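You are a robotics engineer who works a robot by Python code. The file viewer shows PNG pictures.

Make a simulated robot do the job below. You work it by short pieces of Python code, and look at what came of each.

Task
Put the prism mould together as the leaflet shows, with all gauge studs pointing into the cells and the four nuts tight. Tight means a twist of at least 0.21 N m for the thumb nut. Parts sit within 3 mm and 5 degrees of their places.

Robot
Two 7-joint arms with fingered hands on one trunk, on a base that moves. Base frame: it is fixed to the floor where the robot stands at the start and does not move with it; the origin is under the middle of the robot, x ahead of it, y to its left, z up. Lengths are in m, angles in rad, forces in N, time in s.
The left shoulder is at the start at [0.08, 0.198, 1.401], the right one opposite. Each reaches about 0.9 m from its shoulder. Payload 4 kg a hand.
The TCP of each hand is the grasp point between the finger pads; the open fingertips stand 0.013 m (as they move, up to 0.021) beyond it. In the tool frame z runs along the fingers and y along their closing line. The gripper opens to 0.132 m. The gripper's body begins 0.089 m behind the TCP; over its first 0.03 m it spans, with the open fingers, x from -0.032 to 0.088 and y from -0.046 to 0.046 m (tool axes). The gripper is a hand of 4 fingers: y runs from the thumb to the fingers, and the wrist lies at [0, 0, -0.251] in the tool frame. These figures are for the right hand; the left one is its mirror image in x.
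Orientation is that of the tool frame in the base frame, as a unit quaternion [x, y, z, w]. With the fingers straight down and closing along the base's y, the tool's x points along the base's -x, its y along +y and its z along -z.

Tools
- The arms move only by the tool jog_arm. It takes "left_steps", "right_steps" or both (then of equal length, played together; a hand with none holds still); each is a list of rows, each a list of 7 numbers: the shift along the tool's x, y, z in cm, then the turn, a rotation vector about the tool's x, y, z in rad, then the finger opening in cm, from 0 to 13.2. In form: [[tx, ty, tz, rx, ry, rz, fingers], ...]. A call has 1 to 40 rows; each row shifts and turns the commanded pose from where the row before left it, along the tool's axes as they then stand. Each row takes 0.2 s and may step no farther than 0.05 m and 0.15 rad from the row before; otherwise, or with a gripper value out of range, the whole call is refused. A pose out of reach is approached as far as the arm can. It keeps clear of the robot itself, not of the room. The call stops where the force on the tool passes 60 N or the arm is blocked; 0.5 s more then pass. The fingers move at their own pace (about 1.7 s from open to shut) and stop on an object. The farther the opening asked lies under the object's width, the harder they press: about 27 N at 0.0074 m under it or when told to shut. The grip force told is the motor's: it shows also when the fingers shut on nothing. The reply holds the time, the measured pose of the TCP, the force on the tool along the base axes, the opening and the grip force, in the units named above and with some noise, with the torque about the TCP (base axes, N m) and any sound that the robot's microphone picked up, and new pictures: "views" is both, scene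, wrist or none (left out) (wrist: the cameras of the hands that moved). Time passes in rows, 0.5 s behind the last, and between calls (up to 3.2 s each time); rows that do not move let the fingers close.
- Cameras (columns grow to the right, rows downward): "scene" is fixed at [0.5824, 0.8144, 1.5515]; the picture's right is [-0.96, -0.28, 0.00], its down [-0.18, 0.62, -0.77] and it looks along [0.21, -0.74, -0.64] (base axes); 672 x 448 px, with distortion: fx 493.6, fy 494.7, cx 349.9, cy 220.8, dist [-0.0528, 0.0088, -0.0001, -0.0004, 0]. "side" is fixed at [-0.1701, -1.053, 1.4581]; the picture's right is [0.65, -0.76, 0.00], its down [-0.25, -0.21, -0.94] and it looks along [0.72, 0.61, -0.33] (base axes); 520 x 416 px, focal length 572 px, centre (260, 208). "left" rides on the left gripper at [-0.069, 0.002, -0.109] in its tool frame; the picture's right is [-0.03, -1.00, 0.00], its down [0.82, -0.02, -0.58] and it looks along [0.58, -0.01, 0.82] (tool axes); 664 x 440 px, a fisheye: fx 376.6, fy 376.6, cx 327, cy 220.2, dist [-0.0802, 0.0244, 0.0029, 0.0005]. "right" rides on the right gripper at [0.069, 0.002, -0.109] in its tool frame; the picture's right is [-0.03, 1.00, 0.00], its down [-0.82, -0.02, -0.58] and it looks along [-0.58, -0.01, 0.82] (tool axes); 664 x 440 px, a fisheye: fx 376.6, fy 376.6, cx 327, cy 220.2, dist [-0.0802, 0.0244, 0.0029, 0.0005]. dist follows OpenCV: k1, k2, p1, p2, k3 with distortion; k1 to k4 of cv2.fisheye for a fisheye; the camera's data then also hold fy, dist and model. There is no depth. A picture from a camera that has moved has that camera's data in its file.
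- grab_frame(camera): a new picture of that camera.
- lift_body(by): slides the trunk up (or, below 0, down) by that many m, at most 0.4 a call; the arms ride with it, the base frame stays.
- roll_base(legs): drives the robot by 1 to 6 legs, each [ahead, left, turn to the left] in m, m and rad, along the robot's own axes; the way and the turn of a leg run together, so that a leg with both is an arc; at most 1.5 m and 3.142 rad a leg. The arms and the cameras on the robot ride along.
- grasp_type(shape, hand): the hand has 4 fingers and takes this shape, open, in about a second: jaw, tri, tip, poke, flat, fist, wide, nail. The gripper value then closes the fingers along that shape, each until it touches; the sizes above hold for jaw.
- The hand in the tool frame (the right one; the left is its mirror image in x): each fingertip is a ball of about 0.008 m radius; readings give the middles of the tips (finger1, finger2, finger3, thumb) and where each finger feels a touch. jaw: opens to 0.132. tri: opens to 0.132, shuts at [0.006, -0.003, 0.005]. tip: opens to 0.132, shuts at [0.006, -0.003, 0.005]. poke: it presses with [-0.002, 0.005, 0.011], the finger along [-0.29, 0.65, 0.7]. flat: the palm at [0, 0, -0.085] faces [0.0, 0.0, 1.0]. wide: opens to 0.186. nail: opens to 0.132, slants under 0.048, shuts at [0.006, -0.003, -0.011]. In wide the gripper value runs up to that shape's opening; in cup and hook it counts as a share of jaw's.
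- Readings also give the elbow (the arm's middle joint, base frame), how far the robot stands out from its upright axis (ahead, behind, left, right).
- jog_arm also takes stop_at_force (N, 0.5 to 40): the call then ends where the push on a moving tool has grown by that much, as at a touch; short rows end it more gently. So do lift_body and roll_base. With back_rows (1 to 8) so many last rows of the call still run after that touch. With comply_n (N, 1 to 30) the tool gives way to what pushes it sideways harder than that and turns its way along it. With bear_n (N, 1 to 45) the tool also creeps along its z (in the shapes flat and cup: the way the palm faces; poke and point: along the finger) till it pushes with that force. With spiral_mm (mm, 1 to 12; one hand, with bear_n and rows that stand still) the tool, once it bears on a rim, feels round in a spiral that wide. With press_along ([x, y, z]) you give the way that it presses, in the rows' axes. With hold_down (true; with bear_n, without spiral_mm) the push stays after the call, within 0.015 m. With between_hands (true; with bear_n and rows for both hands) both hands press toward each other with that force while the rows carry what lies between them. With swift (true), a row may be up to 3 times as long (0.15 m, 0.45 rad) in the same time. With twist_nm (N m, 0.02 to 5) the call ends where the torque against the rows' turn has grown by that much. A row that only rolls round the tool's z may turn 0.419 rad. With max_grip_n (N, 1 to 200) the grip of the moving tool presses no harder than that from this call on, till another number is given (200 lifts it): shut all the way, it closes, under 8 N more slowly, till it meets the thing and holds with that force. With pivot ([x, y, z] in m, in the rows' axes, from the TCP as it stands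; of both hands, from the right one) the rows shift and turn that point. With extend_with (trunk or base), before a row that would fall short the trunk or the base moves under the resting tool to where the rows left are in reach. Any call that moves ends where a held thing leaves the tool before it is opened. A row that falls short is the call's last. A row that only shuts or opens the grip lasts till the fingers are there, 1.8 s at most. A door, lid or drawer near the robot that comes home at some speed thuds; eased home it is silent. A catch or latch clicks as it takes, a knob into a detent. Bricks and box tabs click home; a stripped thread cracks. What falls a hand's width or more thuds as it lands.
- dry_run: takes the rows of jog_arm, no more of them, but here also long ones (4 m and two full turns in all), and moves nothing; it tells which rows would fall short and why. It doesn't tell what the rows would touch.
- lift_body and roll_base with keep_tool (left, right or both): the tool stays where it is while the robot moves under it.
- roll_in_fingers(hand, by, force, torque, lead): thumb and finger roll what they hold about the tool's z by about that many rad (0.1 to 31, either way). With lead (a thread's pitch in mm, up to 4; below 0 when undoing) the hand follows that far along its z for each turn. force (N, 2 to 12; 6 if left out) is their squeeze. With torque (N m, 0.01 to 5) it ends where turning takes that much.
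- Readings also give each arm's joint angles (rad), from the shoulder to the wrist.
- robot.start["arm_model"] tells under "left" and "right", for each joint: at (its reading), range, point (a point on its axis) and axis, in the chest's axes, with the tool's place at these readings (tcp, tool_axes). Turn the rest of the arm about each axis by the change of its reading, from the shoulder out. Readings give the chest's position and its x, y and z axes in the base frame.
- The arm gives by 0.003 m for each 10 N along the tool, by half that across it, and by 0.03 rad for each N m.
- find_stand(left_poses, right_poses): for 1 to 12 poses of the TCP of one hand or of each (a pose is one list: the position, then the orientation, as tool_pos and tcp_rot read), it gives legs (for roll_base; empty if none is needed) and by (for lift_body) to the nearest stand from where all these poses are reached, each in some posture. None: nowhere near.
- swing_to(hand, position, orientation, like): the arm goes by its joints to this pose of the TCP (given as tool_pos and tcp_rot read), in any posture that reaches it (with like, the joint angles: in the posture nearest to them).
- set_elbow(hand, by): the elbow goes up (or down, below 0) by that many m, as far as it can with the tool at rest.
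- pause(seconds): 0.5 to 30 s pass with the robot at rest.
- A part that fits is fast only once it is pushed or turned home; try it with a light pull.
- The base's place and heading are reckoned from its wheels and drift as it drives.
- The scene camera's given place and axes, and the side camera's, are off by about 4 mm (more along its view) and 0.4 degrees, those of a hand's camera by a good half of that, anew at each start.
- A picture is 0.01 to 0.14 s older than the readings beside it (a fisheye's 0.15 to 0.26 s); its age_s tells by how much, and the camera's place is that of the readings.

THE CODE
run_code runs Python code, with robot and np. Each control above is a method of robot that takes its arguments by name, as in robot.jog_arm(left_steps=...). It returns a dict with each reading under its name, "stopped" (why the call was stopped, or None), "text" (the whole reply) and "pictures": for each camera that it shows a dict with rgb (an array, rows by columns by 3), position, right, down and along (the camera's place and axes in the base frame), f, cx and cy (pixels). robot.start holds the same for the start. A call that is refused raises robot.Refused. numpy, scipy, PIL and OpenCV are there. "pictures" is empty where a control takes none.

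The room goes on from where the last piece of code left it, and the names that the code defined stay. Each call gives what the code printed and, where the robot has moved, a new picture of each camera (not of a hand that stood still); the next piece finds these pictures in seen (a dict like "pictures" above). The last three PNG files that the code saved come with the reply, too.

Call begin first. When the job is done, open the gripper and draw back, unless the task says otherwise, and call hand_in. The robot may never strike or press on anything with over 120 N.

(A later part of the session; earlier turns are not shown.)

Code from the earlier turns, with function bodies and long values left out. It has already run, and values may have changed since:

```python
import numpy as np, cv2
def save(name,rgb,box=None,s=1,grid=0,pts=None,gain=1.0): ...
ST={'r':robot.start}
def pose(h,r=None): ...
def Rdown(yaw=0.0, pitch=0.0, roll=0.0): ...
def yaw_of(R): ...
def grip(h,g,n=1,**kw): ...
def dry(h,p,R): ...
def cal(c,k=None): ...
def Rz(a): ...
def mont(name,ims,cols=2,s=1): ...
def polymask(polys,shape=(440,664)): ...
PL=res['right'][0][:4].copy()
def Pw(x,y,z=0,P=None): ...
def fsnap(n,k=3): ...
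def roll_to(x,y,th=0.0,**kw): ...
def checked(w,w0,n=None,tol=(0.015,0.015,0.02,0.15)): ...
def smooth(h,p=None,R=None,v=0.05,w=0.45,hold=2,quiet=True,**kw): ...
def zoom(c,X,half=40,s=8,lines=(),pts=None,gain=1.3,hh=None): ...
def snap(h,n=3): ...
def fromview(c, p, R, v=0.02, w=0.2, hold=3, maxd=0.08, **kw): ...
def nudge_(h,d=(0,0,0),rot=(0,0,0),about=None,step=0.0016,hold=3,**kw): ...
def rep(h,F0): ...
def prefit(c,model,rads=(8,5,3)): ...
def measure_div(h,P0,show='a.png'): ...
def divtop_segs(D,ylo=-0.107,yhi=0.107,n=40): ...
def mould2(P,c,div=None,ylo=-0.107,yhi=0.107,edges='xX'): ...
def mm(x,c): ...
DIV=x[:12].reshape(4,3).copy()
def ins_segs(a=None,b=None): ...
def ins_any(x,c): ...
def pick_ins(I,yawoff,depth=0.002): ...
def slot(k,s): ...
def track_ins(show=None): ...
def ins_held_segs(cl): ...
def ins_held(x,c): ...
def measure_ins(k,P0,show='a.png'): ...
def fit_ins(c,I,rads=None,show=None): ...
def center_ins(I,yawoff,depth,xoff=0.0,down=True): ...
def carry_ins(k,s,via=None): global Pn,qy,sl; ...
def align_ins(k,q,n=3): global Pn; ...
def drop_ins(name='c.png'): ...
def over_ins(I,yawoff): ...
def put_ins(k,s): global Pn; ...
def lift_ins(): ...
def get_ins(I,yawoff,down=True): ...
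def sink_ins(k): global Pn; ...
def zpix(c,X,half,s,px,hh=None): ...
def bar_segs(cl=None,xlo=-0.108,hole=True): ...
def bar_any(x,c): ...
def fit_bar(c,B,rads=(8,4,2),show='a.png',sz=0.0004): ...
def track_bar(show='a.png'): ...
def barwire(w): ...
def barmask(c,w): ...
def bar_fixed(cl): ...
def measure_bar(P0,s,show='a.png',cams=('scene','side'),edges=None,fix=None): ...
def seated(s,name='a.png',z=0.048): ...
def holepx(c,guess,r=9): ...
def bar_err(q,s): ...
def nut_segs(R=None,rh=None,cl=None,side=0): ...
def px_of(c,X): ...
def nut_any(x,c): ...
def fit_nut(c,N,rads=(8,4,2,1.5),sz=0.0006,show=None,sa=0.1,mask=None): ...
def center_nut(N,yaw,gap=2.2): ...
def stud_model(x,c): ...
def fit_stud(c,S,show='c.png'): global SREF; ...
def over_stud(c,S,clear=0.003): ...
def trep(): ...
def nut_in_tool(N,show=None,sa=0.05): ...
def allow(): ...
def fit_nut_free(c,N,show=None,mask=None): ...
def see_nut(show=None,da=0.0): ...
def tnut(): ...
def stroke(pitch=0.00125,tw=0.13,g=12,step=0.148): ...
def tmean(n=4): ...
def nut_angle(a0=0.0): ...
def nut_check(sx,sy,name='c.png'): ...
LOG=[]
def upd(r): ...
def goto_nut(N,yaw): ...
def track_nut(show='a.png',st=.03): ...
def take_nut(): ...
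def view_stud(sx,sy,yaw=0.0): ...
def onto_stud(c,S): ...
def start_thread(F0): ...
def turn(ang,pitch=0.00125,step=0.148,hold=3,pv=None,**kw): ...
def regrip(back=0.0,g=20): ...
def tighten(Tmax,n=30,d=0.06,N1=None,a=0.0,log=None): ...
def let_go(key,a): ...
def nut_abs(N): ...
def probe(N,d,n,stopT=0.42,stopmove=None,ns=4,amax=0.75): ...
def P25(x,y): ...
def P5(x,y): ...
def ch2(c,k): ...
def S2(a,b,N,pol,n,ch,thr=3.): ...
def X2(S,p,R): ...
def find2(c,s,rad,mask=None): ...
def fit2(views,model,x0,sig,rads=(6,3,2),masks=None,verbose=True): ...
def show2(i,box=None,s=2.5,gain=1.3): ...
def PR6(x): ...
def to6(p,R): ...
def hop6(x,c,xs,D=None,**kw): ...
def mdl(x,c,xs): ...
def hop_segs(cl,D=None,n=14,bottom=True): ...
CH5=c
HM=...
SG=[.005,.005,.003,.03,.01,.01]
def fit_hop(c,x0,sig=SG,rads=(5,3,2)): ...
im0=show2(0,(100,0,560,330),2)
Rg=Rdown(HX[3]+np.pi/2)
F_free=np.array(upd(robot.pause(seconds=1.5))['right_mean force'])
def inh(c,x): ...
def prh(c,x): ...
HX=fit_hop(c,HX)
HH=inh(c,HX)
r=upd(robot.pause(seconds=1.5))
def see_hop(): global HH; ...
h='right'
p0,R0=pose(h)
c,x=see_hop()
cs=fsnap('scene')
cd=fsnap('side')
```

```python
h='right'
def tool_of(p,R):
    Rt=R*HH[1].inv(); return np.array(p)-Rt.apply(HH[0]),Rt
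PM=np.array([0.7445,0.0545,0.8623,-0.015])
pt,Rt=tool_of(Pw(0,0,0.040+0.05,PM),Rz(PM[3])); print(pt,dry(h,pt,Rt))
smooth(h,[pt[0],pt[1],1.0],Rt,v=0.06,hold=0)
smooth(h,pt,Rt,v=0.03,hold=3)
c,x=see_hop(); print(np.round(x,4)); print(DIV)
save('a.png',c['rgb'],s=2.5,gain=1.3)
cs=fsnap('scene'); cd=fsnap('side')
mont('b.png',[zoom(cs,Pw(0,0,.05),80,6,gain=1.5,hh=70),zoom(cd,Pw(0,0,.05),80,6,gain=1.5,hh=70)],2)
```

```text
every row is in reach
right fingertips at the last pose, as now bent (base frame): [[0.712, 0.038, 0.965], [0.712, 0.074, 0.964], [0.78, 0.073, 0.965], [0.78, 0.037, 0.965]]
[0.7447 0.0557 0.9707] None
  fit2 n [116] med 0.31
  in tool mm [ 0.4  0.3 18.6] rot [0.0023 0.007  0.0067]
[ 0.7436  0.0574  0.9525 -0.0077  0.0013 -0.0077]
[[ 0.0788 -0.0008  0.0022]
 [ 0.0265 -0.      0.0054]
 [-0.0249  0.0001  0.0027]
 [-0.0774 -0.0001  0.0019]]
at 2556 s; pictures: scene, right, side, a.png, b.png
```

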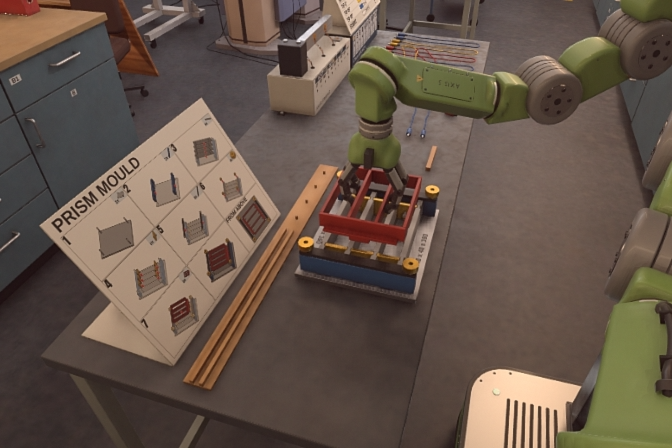

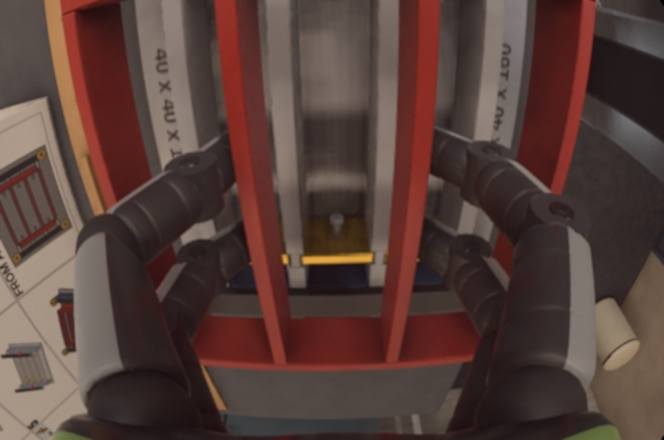

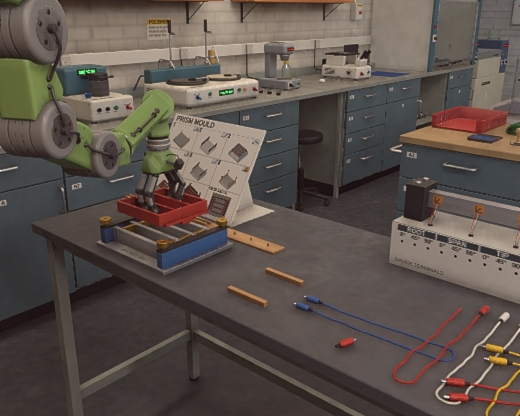

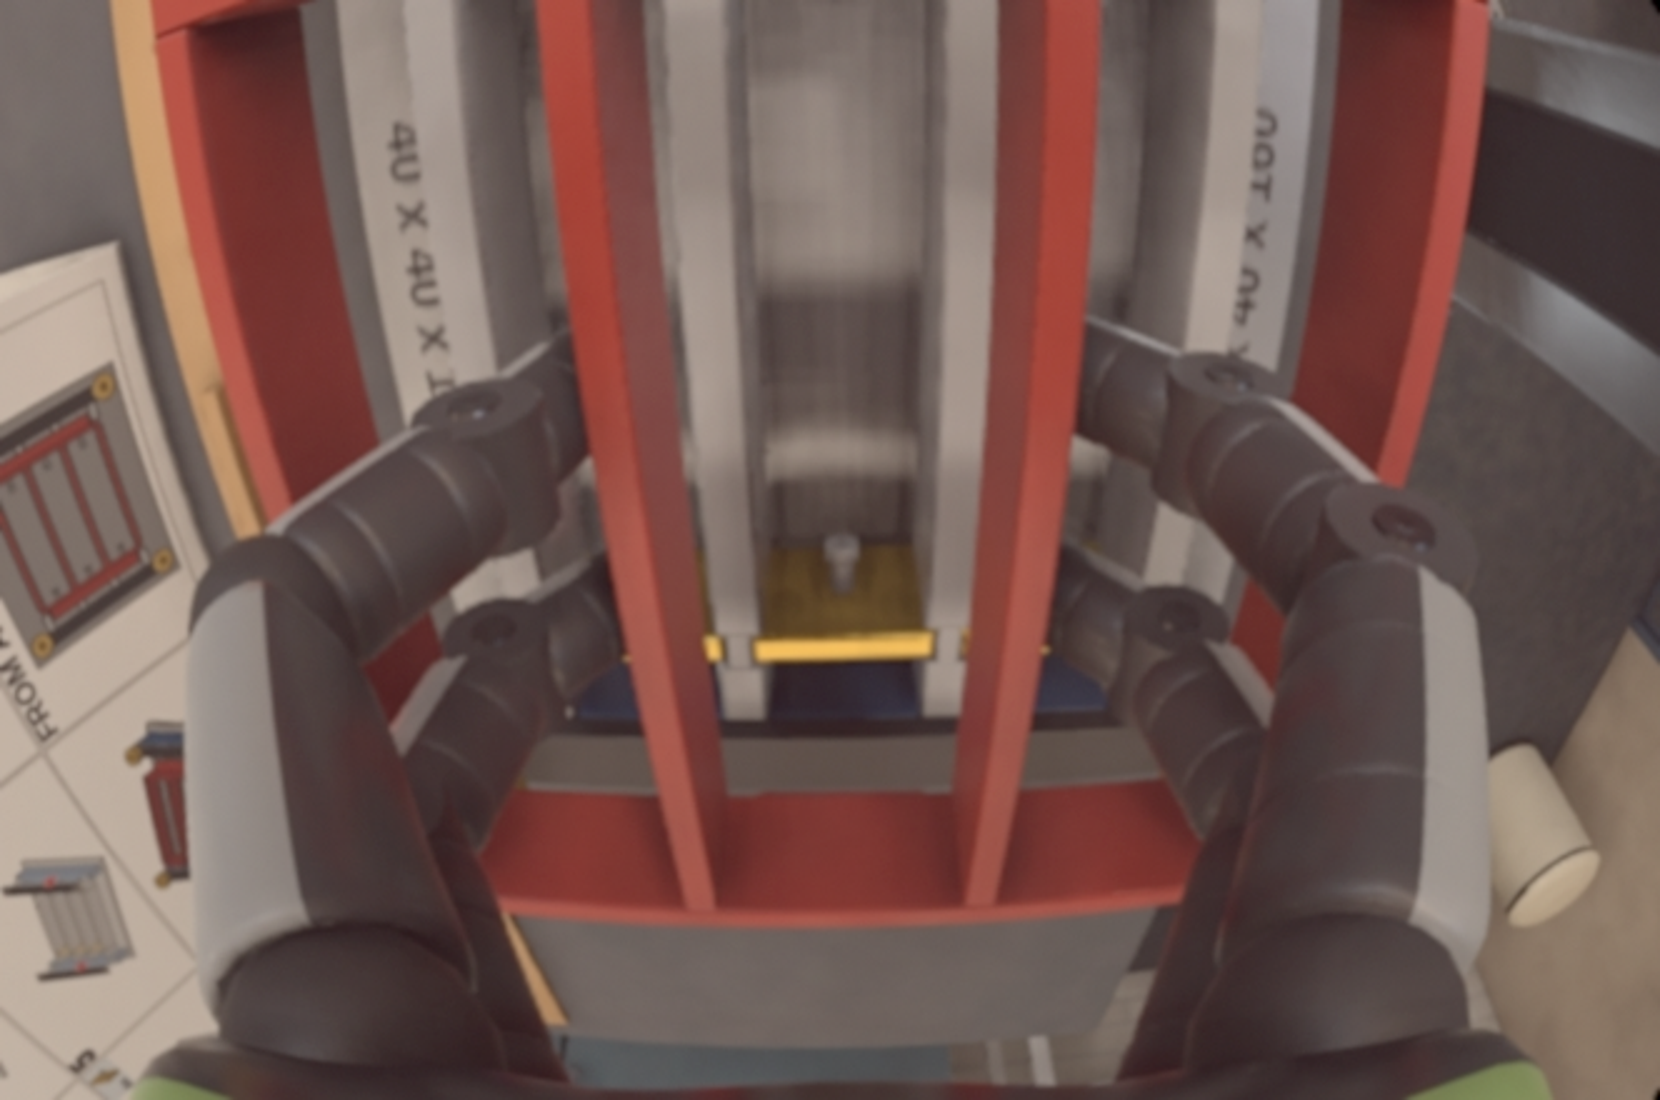

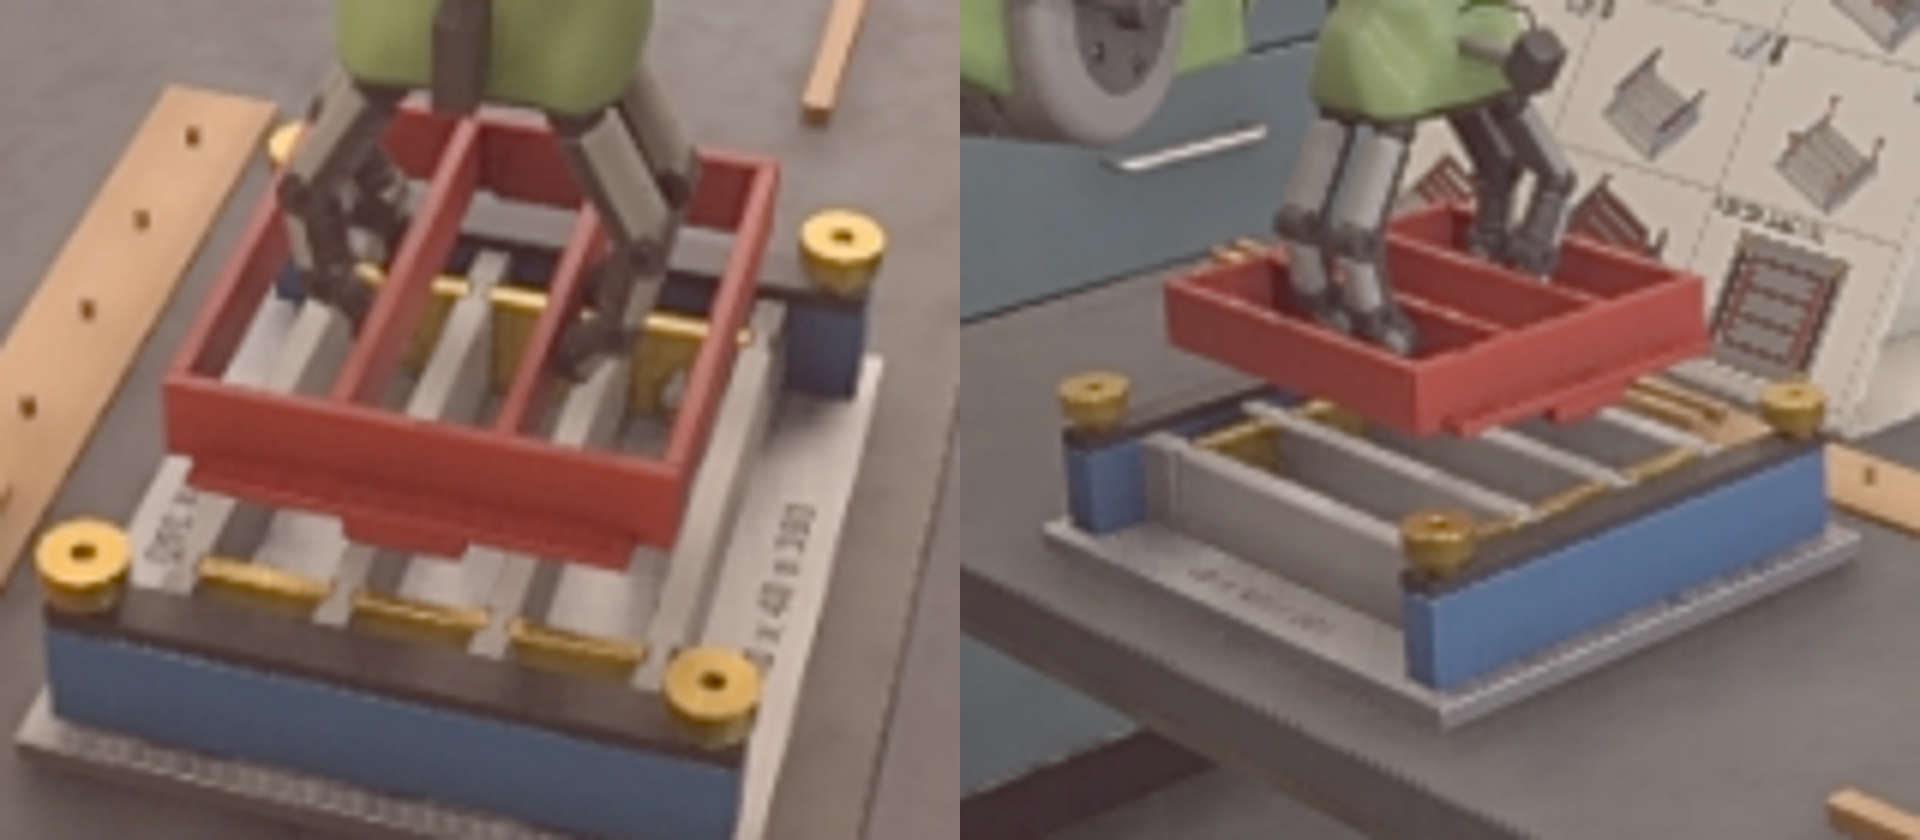

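```python
def redmask(c,k=7):
    a=c['rgb'].astype(float); m=((a[...,0]-a[...,1])>0.30*a[...,0])&((a[...,1]-a[...,2])<0.18*a[...,0])&(a[...,0]>55)
    return cv2.dilate(cv2.morphologyEx(m.astype(np.uint8),cv2.MORPH_OPEN,np.ones((3,3),np.uint8)),np.ones((k,k),np.uint8)).astype(bool)
def mld(x,c,xs):
    S=[]
    for (dx,dy,da) in DIV:
        s=-np.sign(dx); R=Rz(da); o=np.array([dx,dy,0])
        S+=X2([S2([s*.006,-.075,.04],[s*.006,.055,.04],[s,0,0],-1,16,'G',1.5)],o,R)
        if abs(dx)<0.05:
            S+=X2([S2([s*.006,.066,.04],[s*.006,.077,.04],[s,0,0],-1,3,'G',1.5),S2([s*.006,.092,.04],[s*.006,.105,.04],[s,0,0],-1,3,'G',2),S2([-.004,.108,.04],[.004,.108,.04],[0,1,0],-1,3,'G',3)],o,R)
    for x0 in(-.052,0,.052):
        S+=[S2([x0-.017,.0805,.04],[x0+.018,.0805,.04],[0,-1,0],-1,8,'R',4),S2([x0-.017,.0875,.04],[x0+.018,.0875,.04],[0,1,0],-1,8,'R',4)]
    S+=[S2([-.07,.108,.048],[.07,.108,.048],[0,1,0],1,20,'G',2)]
    p,R=PR6(x); return X2(S,p,R)
def fit_mld(c,P0,rads=(8,4,2.5)):
    x=fit2([cal(c)],mld,np.r_[P0[:4],0,0],[.004,.004,.001,.02,.004,.004],rads=rads,masks=[HM|redmask(c)]); checked(x,np.array(P0)); return x
def relq(xh,xm):
    ph,Rh=PR6(xh); pm,Rm=PR6(xm); return to6(Rm.inv().apply(ph-pm),Rm.inv()*Rh)
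def prq(n,q): print(' ',n,'mm',np.round(q[:3]*1000,1),'ypr',np.round(q[3:],4))
def hopfix(x,c,xs):
    p,R=PR6(x[:6]); ps,Rs=PR6(xs[:6]); cl=Rs.inv().apply(np.array(c['position'])-ps); S=[]
    sx,sy=np.sign(cl[0]),np.sign(cl[1]); X,Y,H=.081,.086,.03
    S+=[S2([sx*X,-.08,0],[sx*X,.08,0],[0,0,-1],-1,20,'red',4),S2([-sx*X,-.08,H],[-sx*X,.08,H],[-sx,0,0],-1,20,'red',6),S2([-.075,-sy*Y,H],[.075,-sy*Y,H],[0,-sy,0],-1,20,'red',6)]
    S+=[S2([-sx*X,sy*Y,.004],[-sx*X,sy*Y,.026],[-sx,0,0],-1,6,'red',5),S2([sx*X,-sy*Y,.004],[sx*X,-sy*Y,.026],[0,-sy,0],-1,6,'red',5)]
    S+=[S2([-.076,sy*(Y-.003),H],[.076,sy*(Y-.003),H],[0,-sy,0],-1,0+2,'red',99)]
    for a,b in((-.066,-.026),(.026,.066)): S.append(S2([a,sy*.1,0],[b,sy*.1,0],[0,0,-1],-1,7,'red',5))
    return X2(S,p,R)
def fix_hop(q0,Pf=None,rads=(4,2.5,1.5)):
    Pf=np.r_[PL[:4],0,0] if Pf is None else Pf
    V=[fsnap('scene'),fsnap('side')]; pm,Rm=PR6(Pf); p,R=PR6(q0)
    x=fit2(V,hopfix,to6(pm+Rm.apply(p),Rm*R),[.004,.004,.004,.02,.01,.01],rads=rads); return relq(x,Pf),V
def mldfix(x,c,xs):
    S=[]; cl=np.array(c['position'])-xs[:3]; a0=np.arctan2(cl[1],cl[0])
    for sx in(-1,1):
        for sy in(-1,1):
            o=np.array([sx*.1,sy*.118,.068]); an=a0+np.pi+np.linspace(-1.5,1.5,11); N=np.c_[np.cos(an),np.sin(an),0*an]
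            S.append(dict(X=o+.0148*N,T=np.c_[-np.sin(an),np.cos(an),0*an],N=N,pol=-1,ch='y',thr=6))
    p,R=PR6(x); return X2(S,p,R)
xm=fit_mld(c,PM); im0=show2(0,s=1.5); print(np.round(xm,4)); q=relq(x,xm); prq('wrist',q)
qf,V=fix_hop(q); prq('fixed',qf)
ims=[show2(0,(290,150,450,310),5),show2(1,(85,170,245,290),5)]
Pf=fit2(V,mldfix,np.r_[PL[:4],0,0],[.003,.003,.002,.02,.002,.002],rads=(3,2)); print(np.round(Pf,4),PL)
ims+=[show2(0,(290,150,450,310),5),show2(1,(85,170,245,290),5)]
im0.save('a.png'); mont('b.png',ims,2)
```

```text
fit2 n [89] med 0.45
[ 0.7407  0.0527  0.8659 -0.0162 -0.0031 -0.0023]
  wrist mm [ 3.   4.6 86.6] ypr [ 0.0085  0.0044 -0.0053]
  fit2 n [74, 71] med 0.14
  fixed mm [ 1.6  3.1 89.2] ypr [ 0.0052 -0.0009 -0.0021]
  fit2 n [38, 36] med 0.19
[ 0.7456  0.0561  0.8615 -0.0238 -0.0008 -0.0007] [ 0.7463  0.0557  0.8623 -0.0208]
at 2556 s; pictures: a.png, b.png
```

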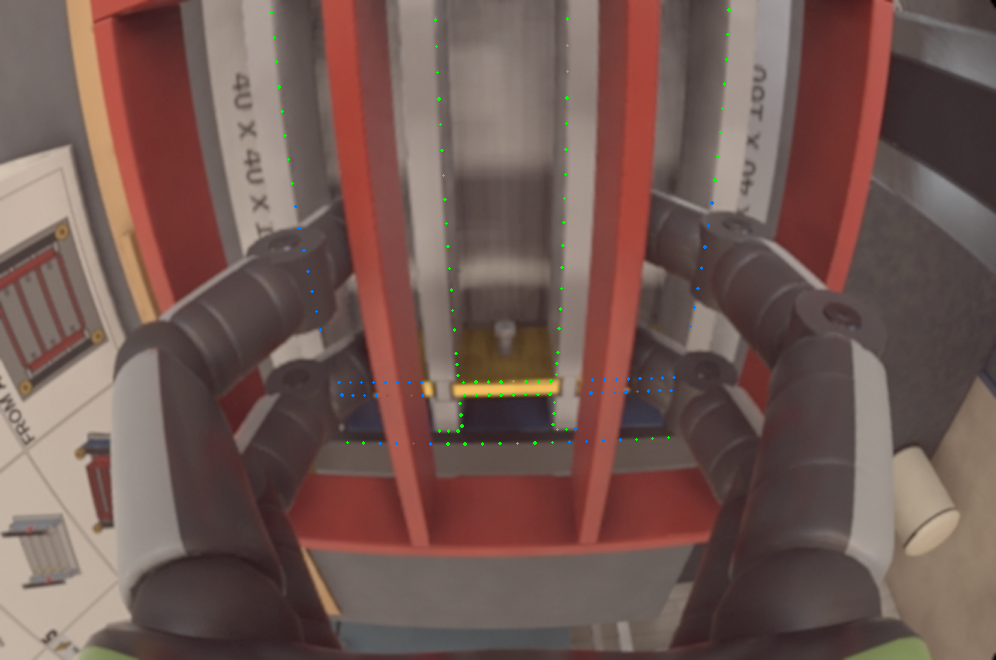

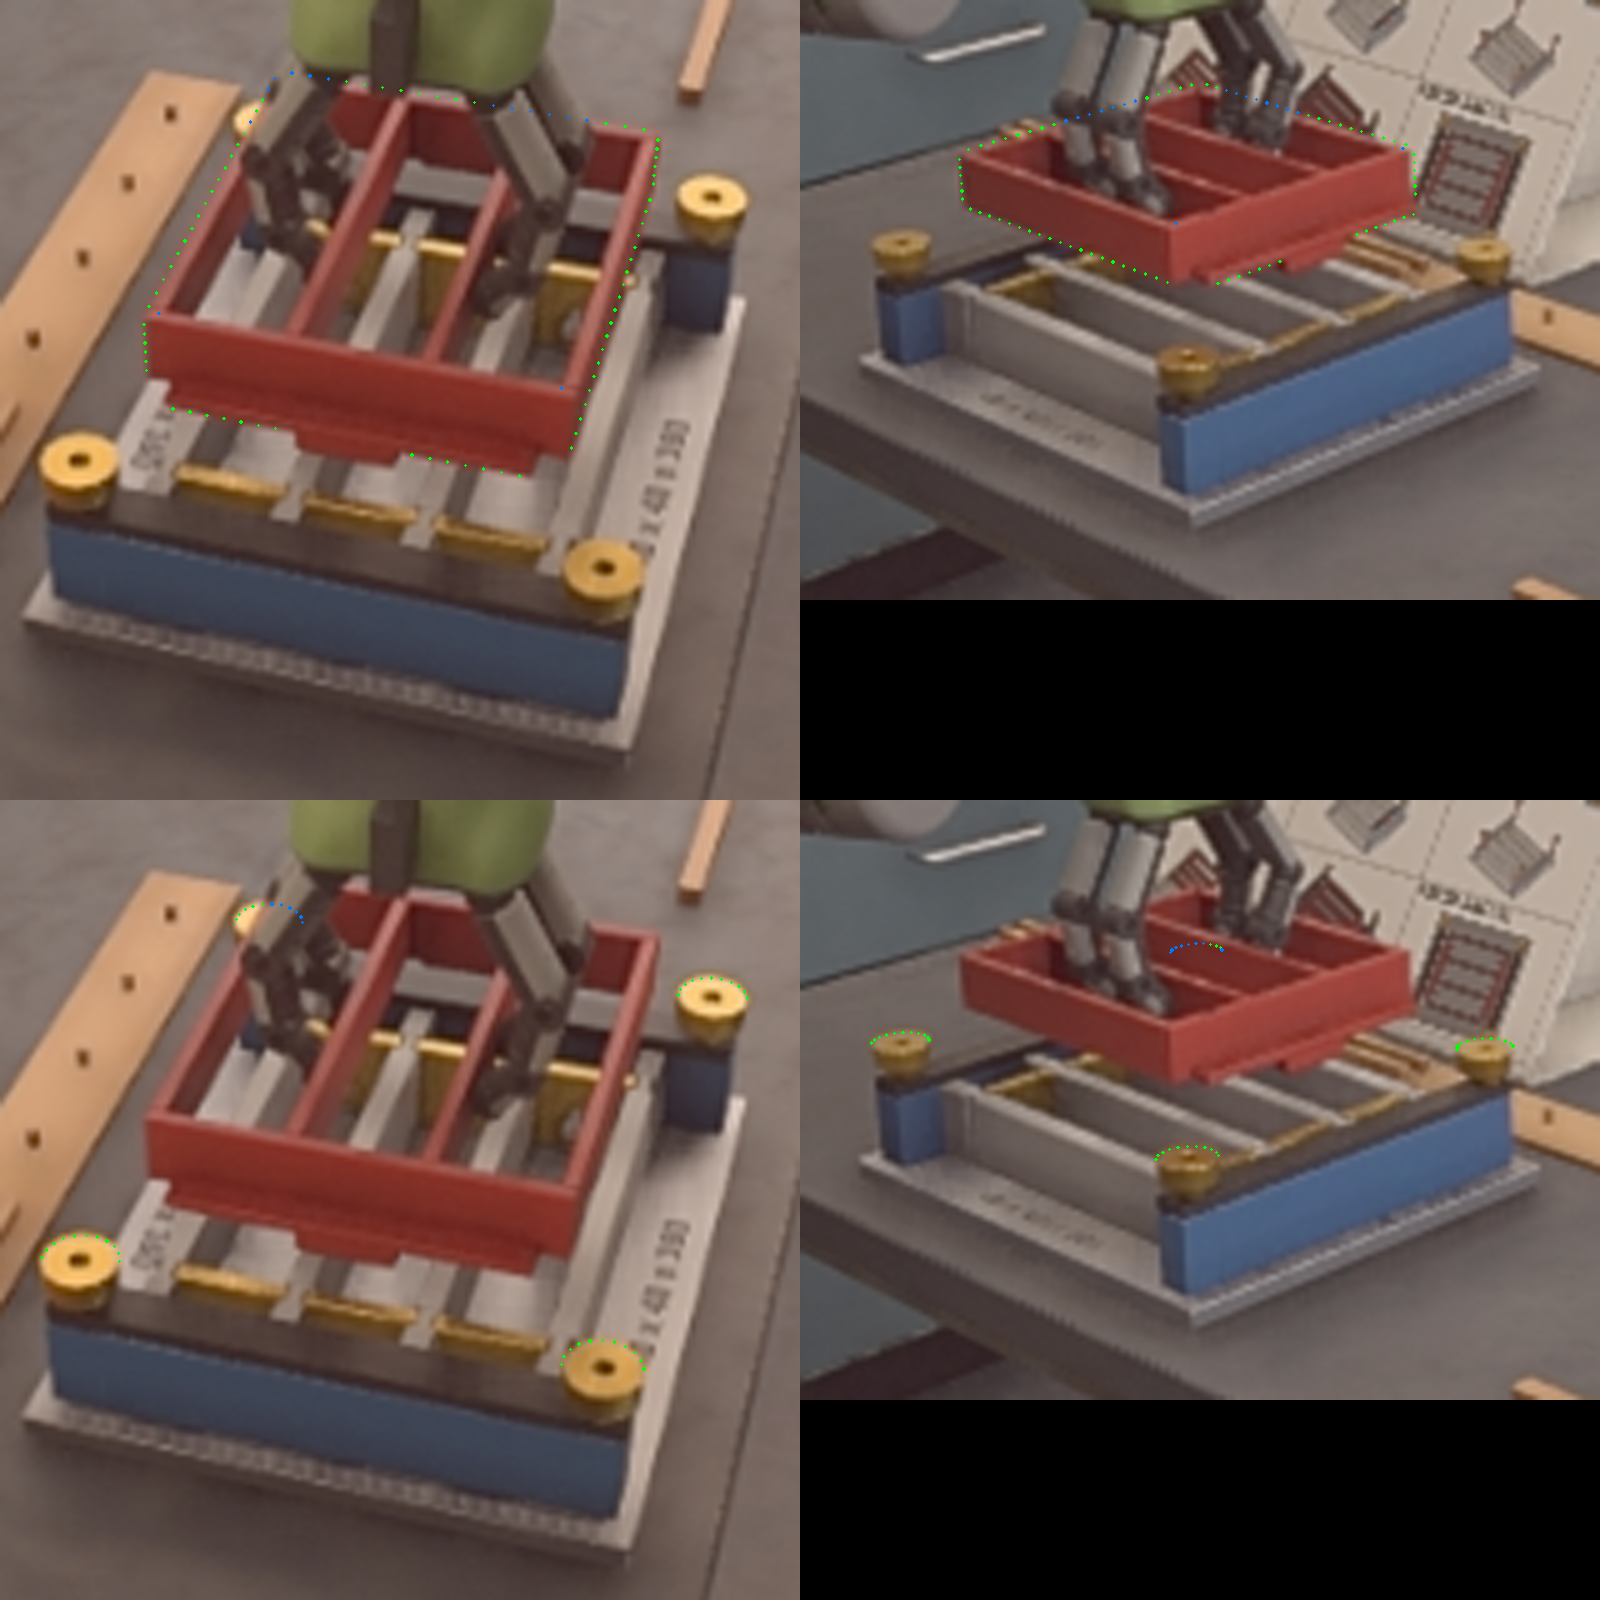

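```python
h='right'
Rm=Rz(-0.016)
r=nudge_(h,Rm.apply([-0.0015,-0.003,-0.015]),rot=(0,0,-0.003),step=0.003,hold=1); print(r['stopped'])
r=nudge_(h,[0,0,-0.019],step=0.003,stop_at_force=2.5); print(r['stopped'])
def meas_hop(Pn,show=True):
    c,x=see_hop()
    xm=fit2([cal(c)],mld,np.r_[Pn[:4],0,0],[.004,.004,.0001,.02,.002,.002],rads=(8,4,2.5),masks=[HM|redmask(c)]); checked(xm,np.array(Pn))
    im0=show2(0,s=1.5); print(np.round(xm,4)); q=relq(x,xm); prq('wrist (z fixed)',q)
    xm2=fit2([cal(c)],mld,xm,[.004,.004,.004,.02,.004,.004],rads=(4,2.5),masks=[HM|redmask(c)],verbose=False); prq('wrist (z free)',relq(x,xm2))
    qf,V=fix_hop(q); prq('fixed',qf)
    if show:
        im0.save('a.png'); mont('b.png',[show2(0,(290,160,450,300),6),show2(1,(85,170,245,290),6)],2)
    return c,x,xm,q,qf
c,x,xm,q,qf=meas_hop(np.array([0.7410,0.0550,0.8623,-0.016]))
```

```text
None
None
  fit2 n [117] med 0.37
  in tool mm [ 0.4  0.3 18.6] rot [0.0025 0.0076 0.0073]
  fit2 n [72] med 0.69
[ 0.7413  0.0544  0.8624 -0.0103 -0.0018 -0.0005]
  wrist (z fixed) mm [ 1.3 -0.4 56. ] ypr [-0.0067 -0.0015 -0.0022]
  wrist (z free) mm [ 1.8  2.  53.4] ypr [ 0.0045  0.0012 -0.0047]
  fit2 n [73, 72] med 0.18
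  fixed mm [ 0.9 -0.2 55.4] ypr [-0.0007 -0.     -0.006 ]
at 2560 s; pictures: scene, right, side, a.png, b.png
```

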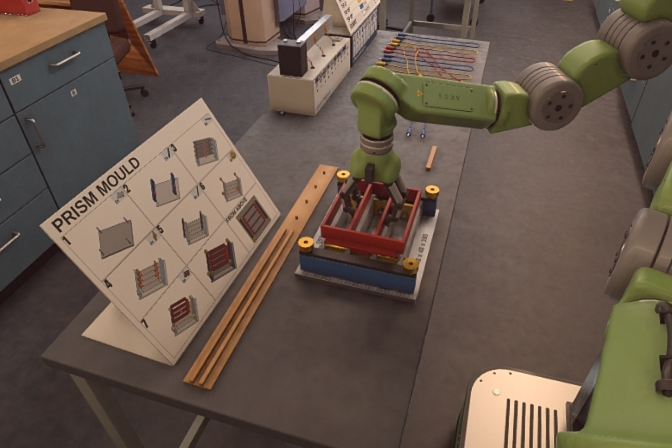

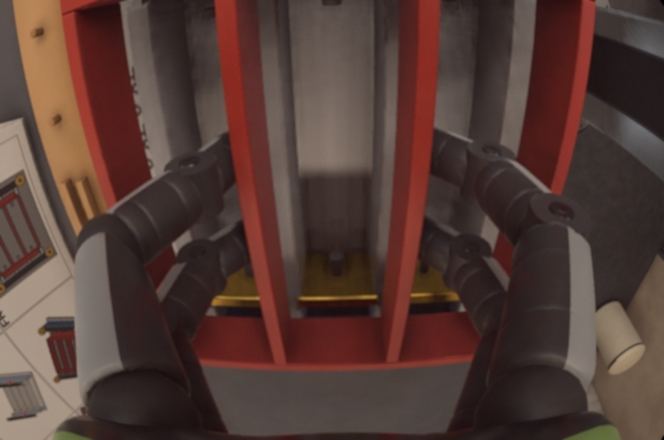

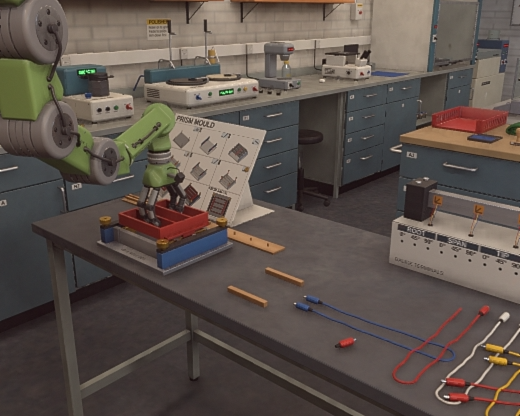

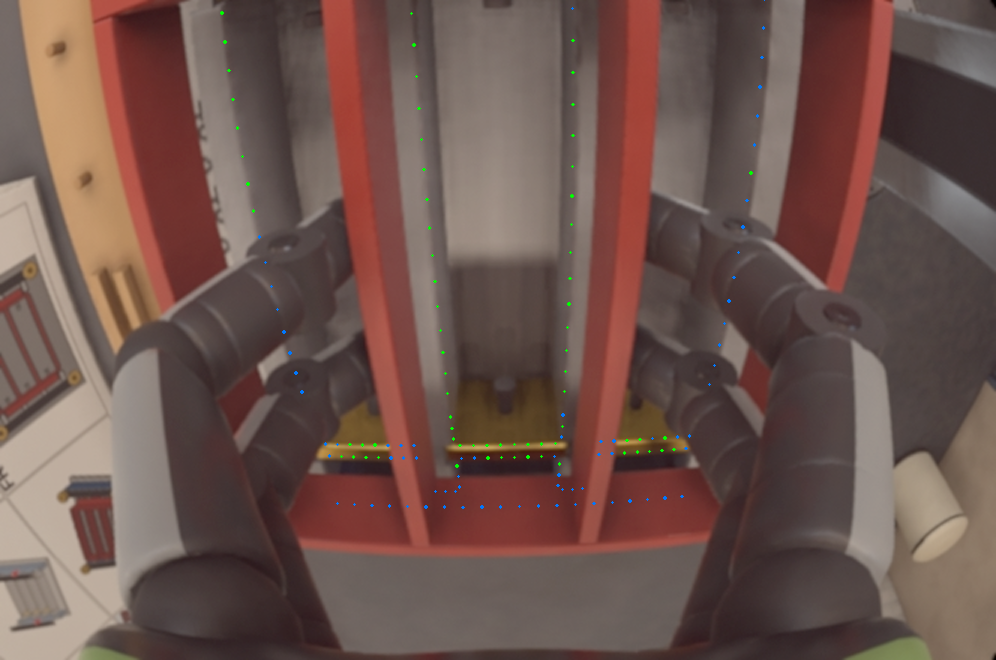

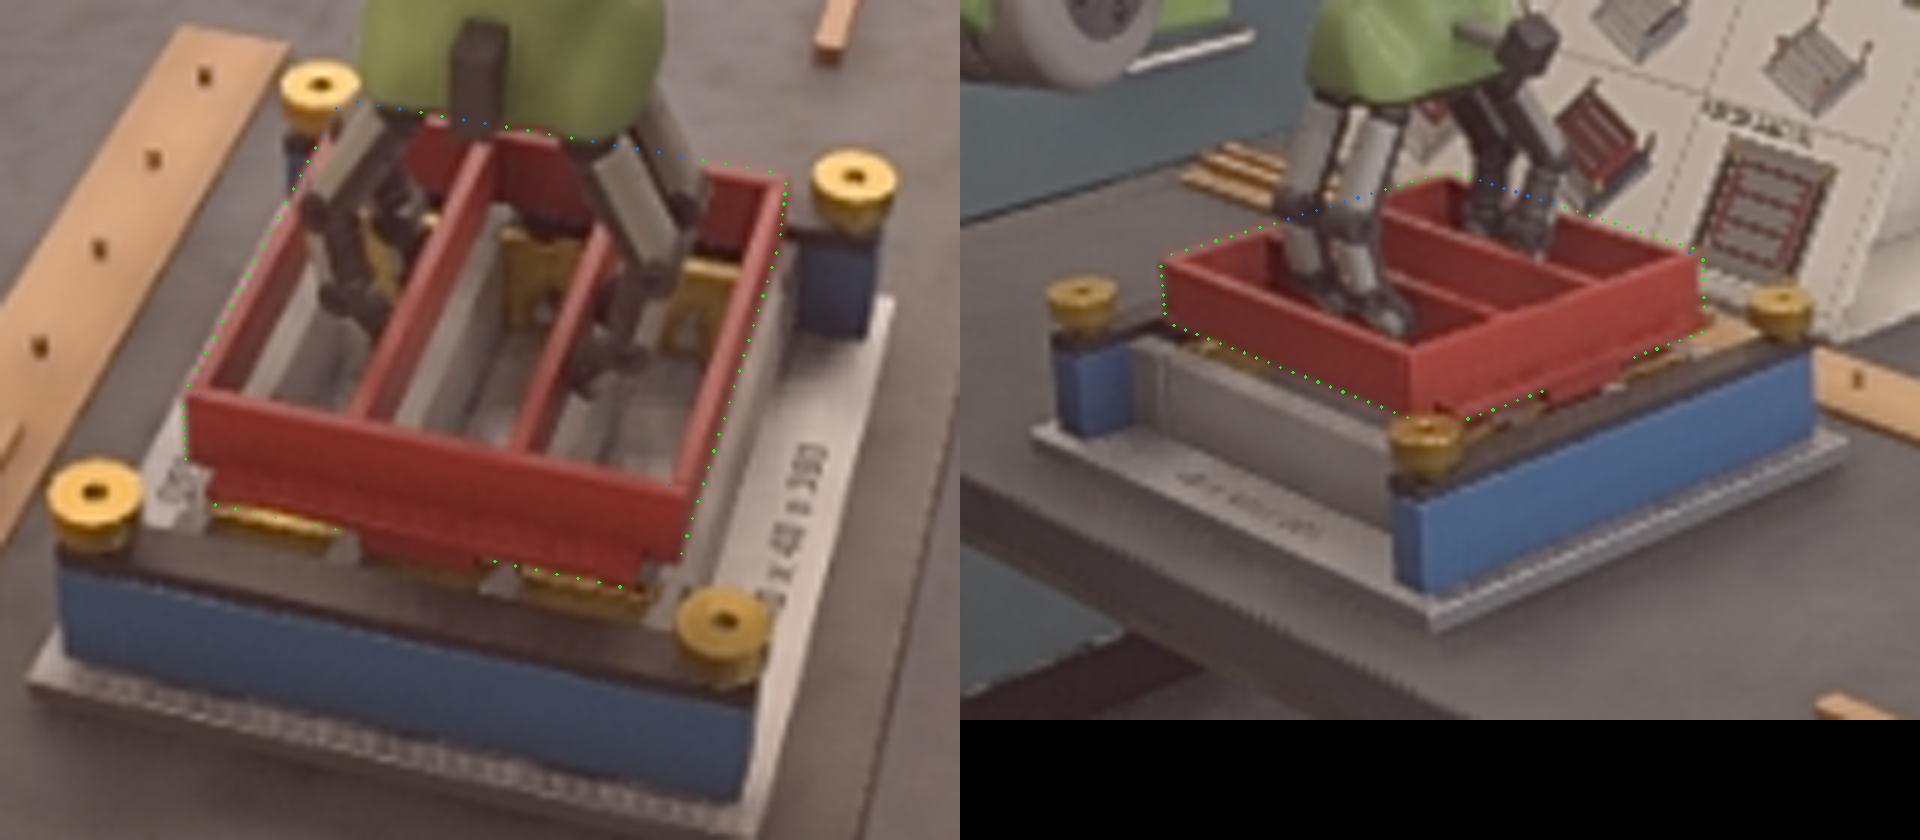

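```python
h='right'
nudge_(h,Rm.apply([-0.0005,-0.0003,0]),hold=1)
F0=np.array(upd(robot.pause(seconds=1.5))['right_mean force']); print(F0, pose(h)[0])
for i in range(10):
    r=nudge_(h,[0,0,-0.002],step=0.001,hold=3,stop_at_force=5)
    F=np.array(r['right_mean force'] if 'right_mean force' in r else r['right_ft_force'])-F0
    print(i,r['right_tool_pos'],np.round(F,1),r['right_wrist_torque'],r['stopped'])
    if r['stopped'] or np.abs(F).max()>2.0: break
c,x,xm,q,qf=meas_hop(np.array([0.7410,0.0545,0.8623,-0.016]))
```

```text
[ 0.07  0.02 -2.49] [0.7422 0.0531 0.9363]
0 [0.7424, 0.0538, 0.9336] [-0.4 -0.3 -0. ] [0.01, 0.0, 0.04] None
1 [0.7415, 0.0532, 0.9321] [ 0.2 -0.2 -0.1] [0.0, -0.04, 0.0] None
2 [0.7431, 0.0527, 0.9293] [-0.4  0.1 -0.1] [-0.02, -0.01, 0.0] None
3 [0.7417, 0.0523, 0.928] [-1.2  0.4  1.5] [-0.02, 0.01, -0.07] None
4 [0.7424, 0.0517, 0.9263] [-2.   0.7  1.3] [0.1, 0.01, -0.07] None
5 [0.7423, 0.0543, 0.9241] [-2.   0.6  1. ] [0.05, -0.01, -0.03] None
6 [0.7418, 0.0536, 0.9222] [-2.2  1.6  2.6] [-0.05, -0.02, 0.03] None
  fit2 n [117] med 0.38
  in tool mm [ 0.6  0.  18.5] rot [0.0013 0.0093 0.0156]
  fit2 n [57] med 0.30
[ 0.7398  0.0539  0.8624 -0.0215 -0.0012 -0.0019]
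  wrist (z fixed) mm [ 1.5 -1.1 42.2] ypr [0.0012 0.0003 0.0051]
  wrist (z free) mm [ 1.3  0.3 41.2] ypr [0.0028 0.0021 0.0027]
  fit2 n [75, 70] med 0.23
  fixed mm [ 0.3 -1.3 41.7] ypr [0.0023 0.0031 0.0103]
at 2573 s; pictures: scene, right, side, a.png, b.png
```

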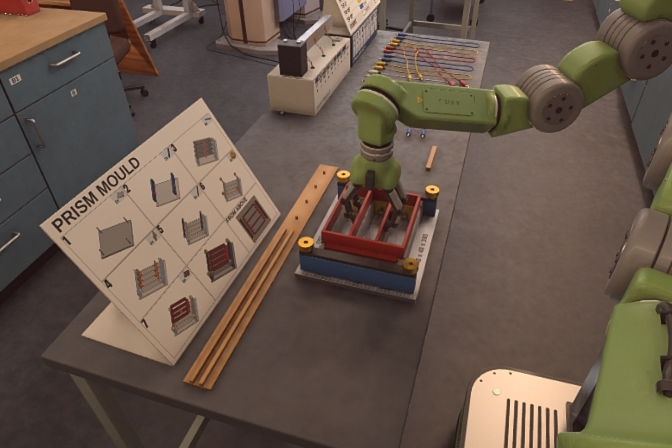

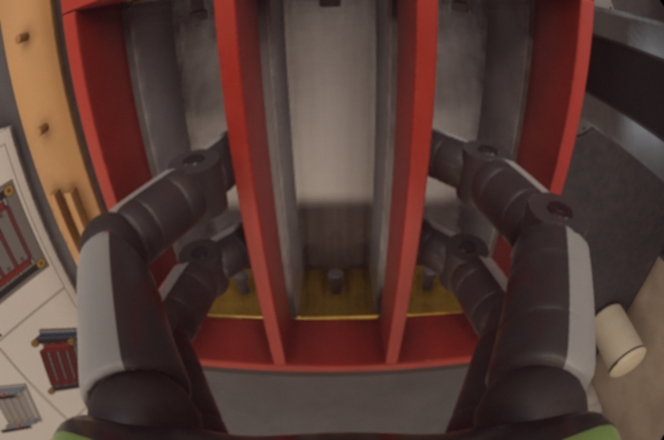

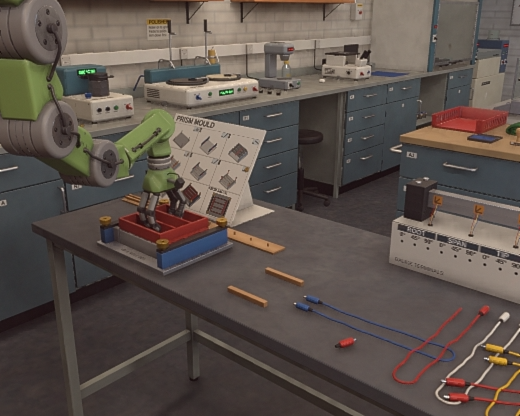

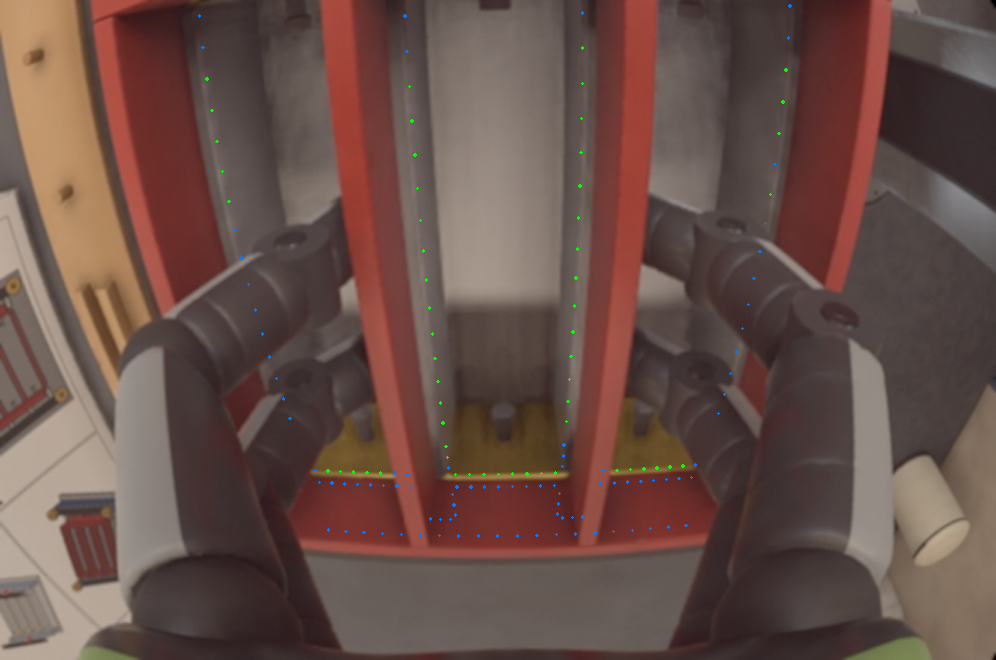

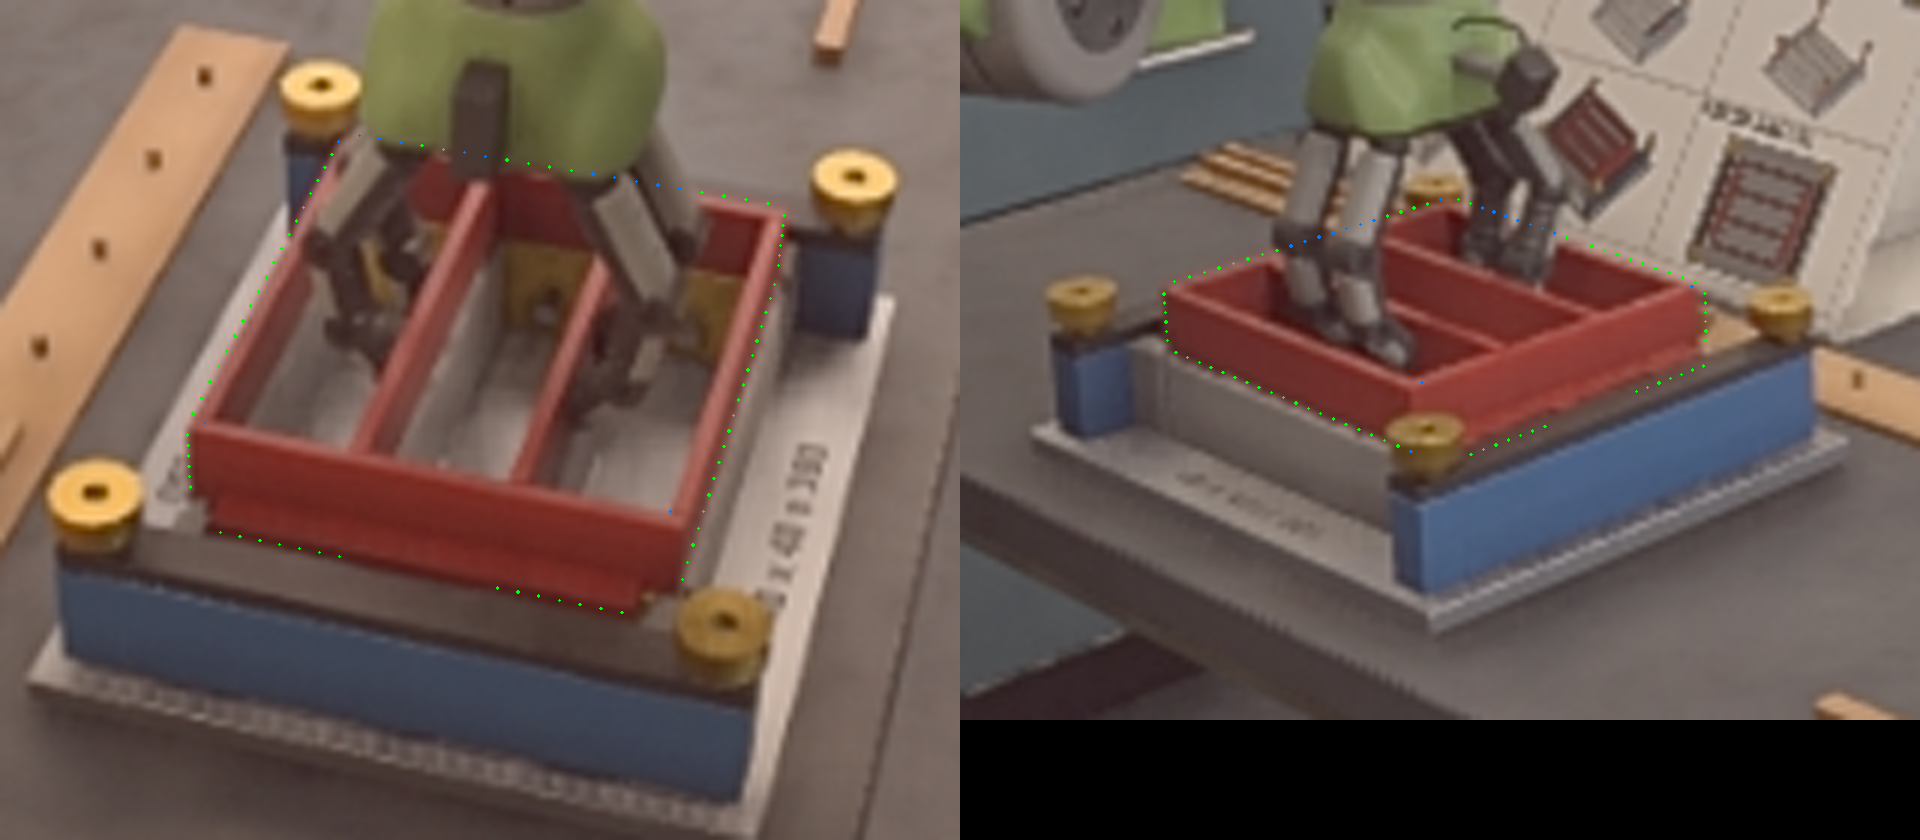

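```python
h='right'
r=nudge_(h,[-0.0007,0.0008,0],hold=3); print(np.round(np.array(r['right_mean force'])-F0,1))
for i in range(5):
    r=nudge_(h,[0,0,-0.001],step=0.001,hold=3,stop_at_force=6)
    F=np.array(r['right_mean force'] if 'right_mean force' in r else r['right_ft_force'])-F0
    print(i,r['right_tool_pos'],np.round(F,1),r['right_wrist_torque'],r['stopped'])
    if r['stopped'] or np.abs(F).max()>4.5: break
c,x,xm,q,qf=meas_hop(np.array([0.7400,0.0540,0.8623,-0.016]))
```

```text
[-1.2 -0.2  1.9]
0 [0.7418, 0.054, 0.9221] [-1.5 -0.1  3.9] [-0.07, -0.01, 0.02] None
1 [0.7417, 0.0539, 0.922] [-0.5  0.1  5.8] [-0.05, 0.0, 0.02] None
  fit2 n [120] med 0.38
  in tool mm [ 0.6  0.1 18.5] rot [0.0016 0.0106 0.0121]
  fit2 n [56] med 0.35
[ 0.7398  0.0536  0.8624 -0.0231 -0.0022 -0.0013]
  wrist (z fixed) mm [ 1.4 -0.6 42. ] ypr [0.0033 0.0013 0.0019]
  wrist (z free) mm [ 1.2  0.8 41. ] ypr [ 0.0046  0.0034 -0.0016]
  fit2 n [75, 69] med 0.24
  fixed mm [ 0.1 -0.8 41.7] ypr [0.0028 0.0037 0.0072]
at 2576 s; pictures: scene, side, a.png, b.png
```

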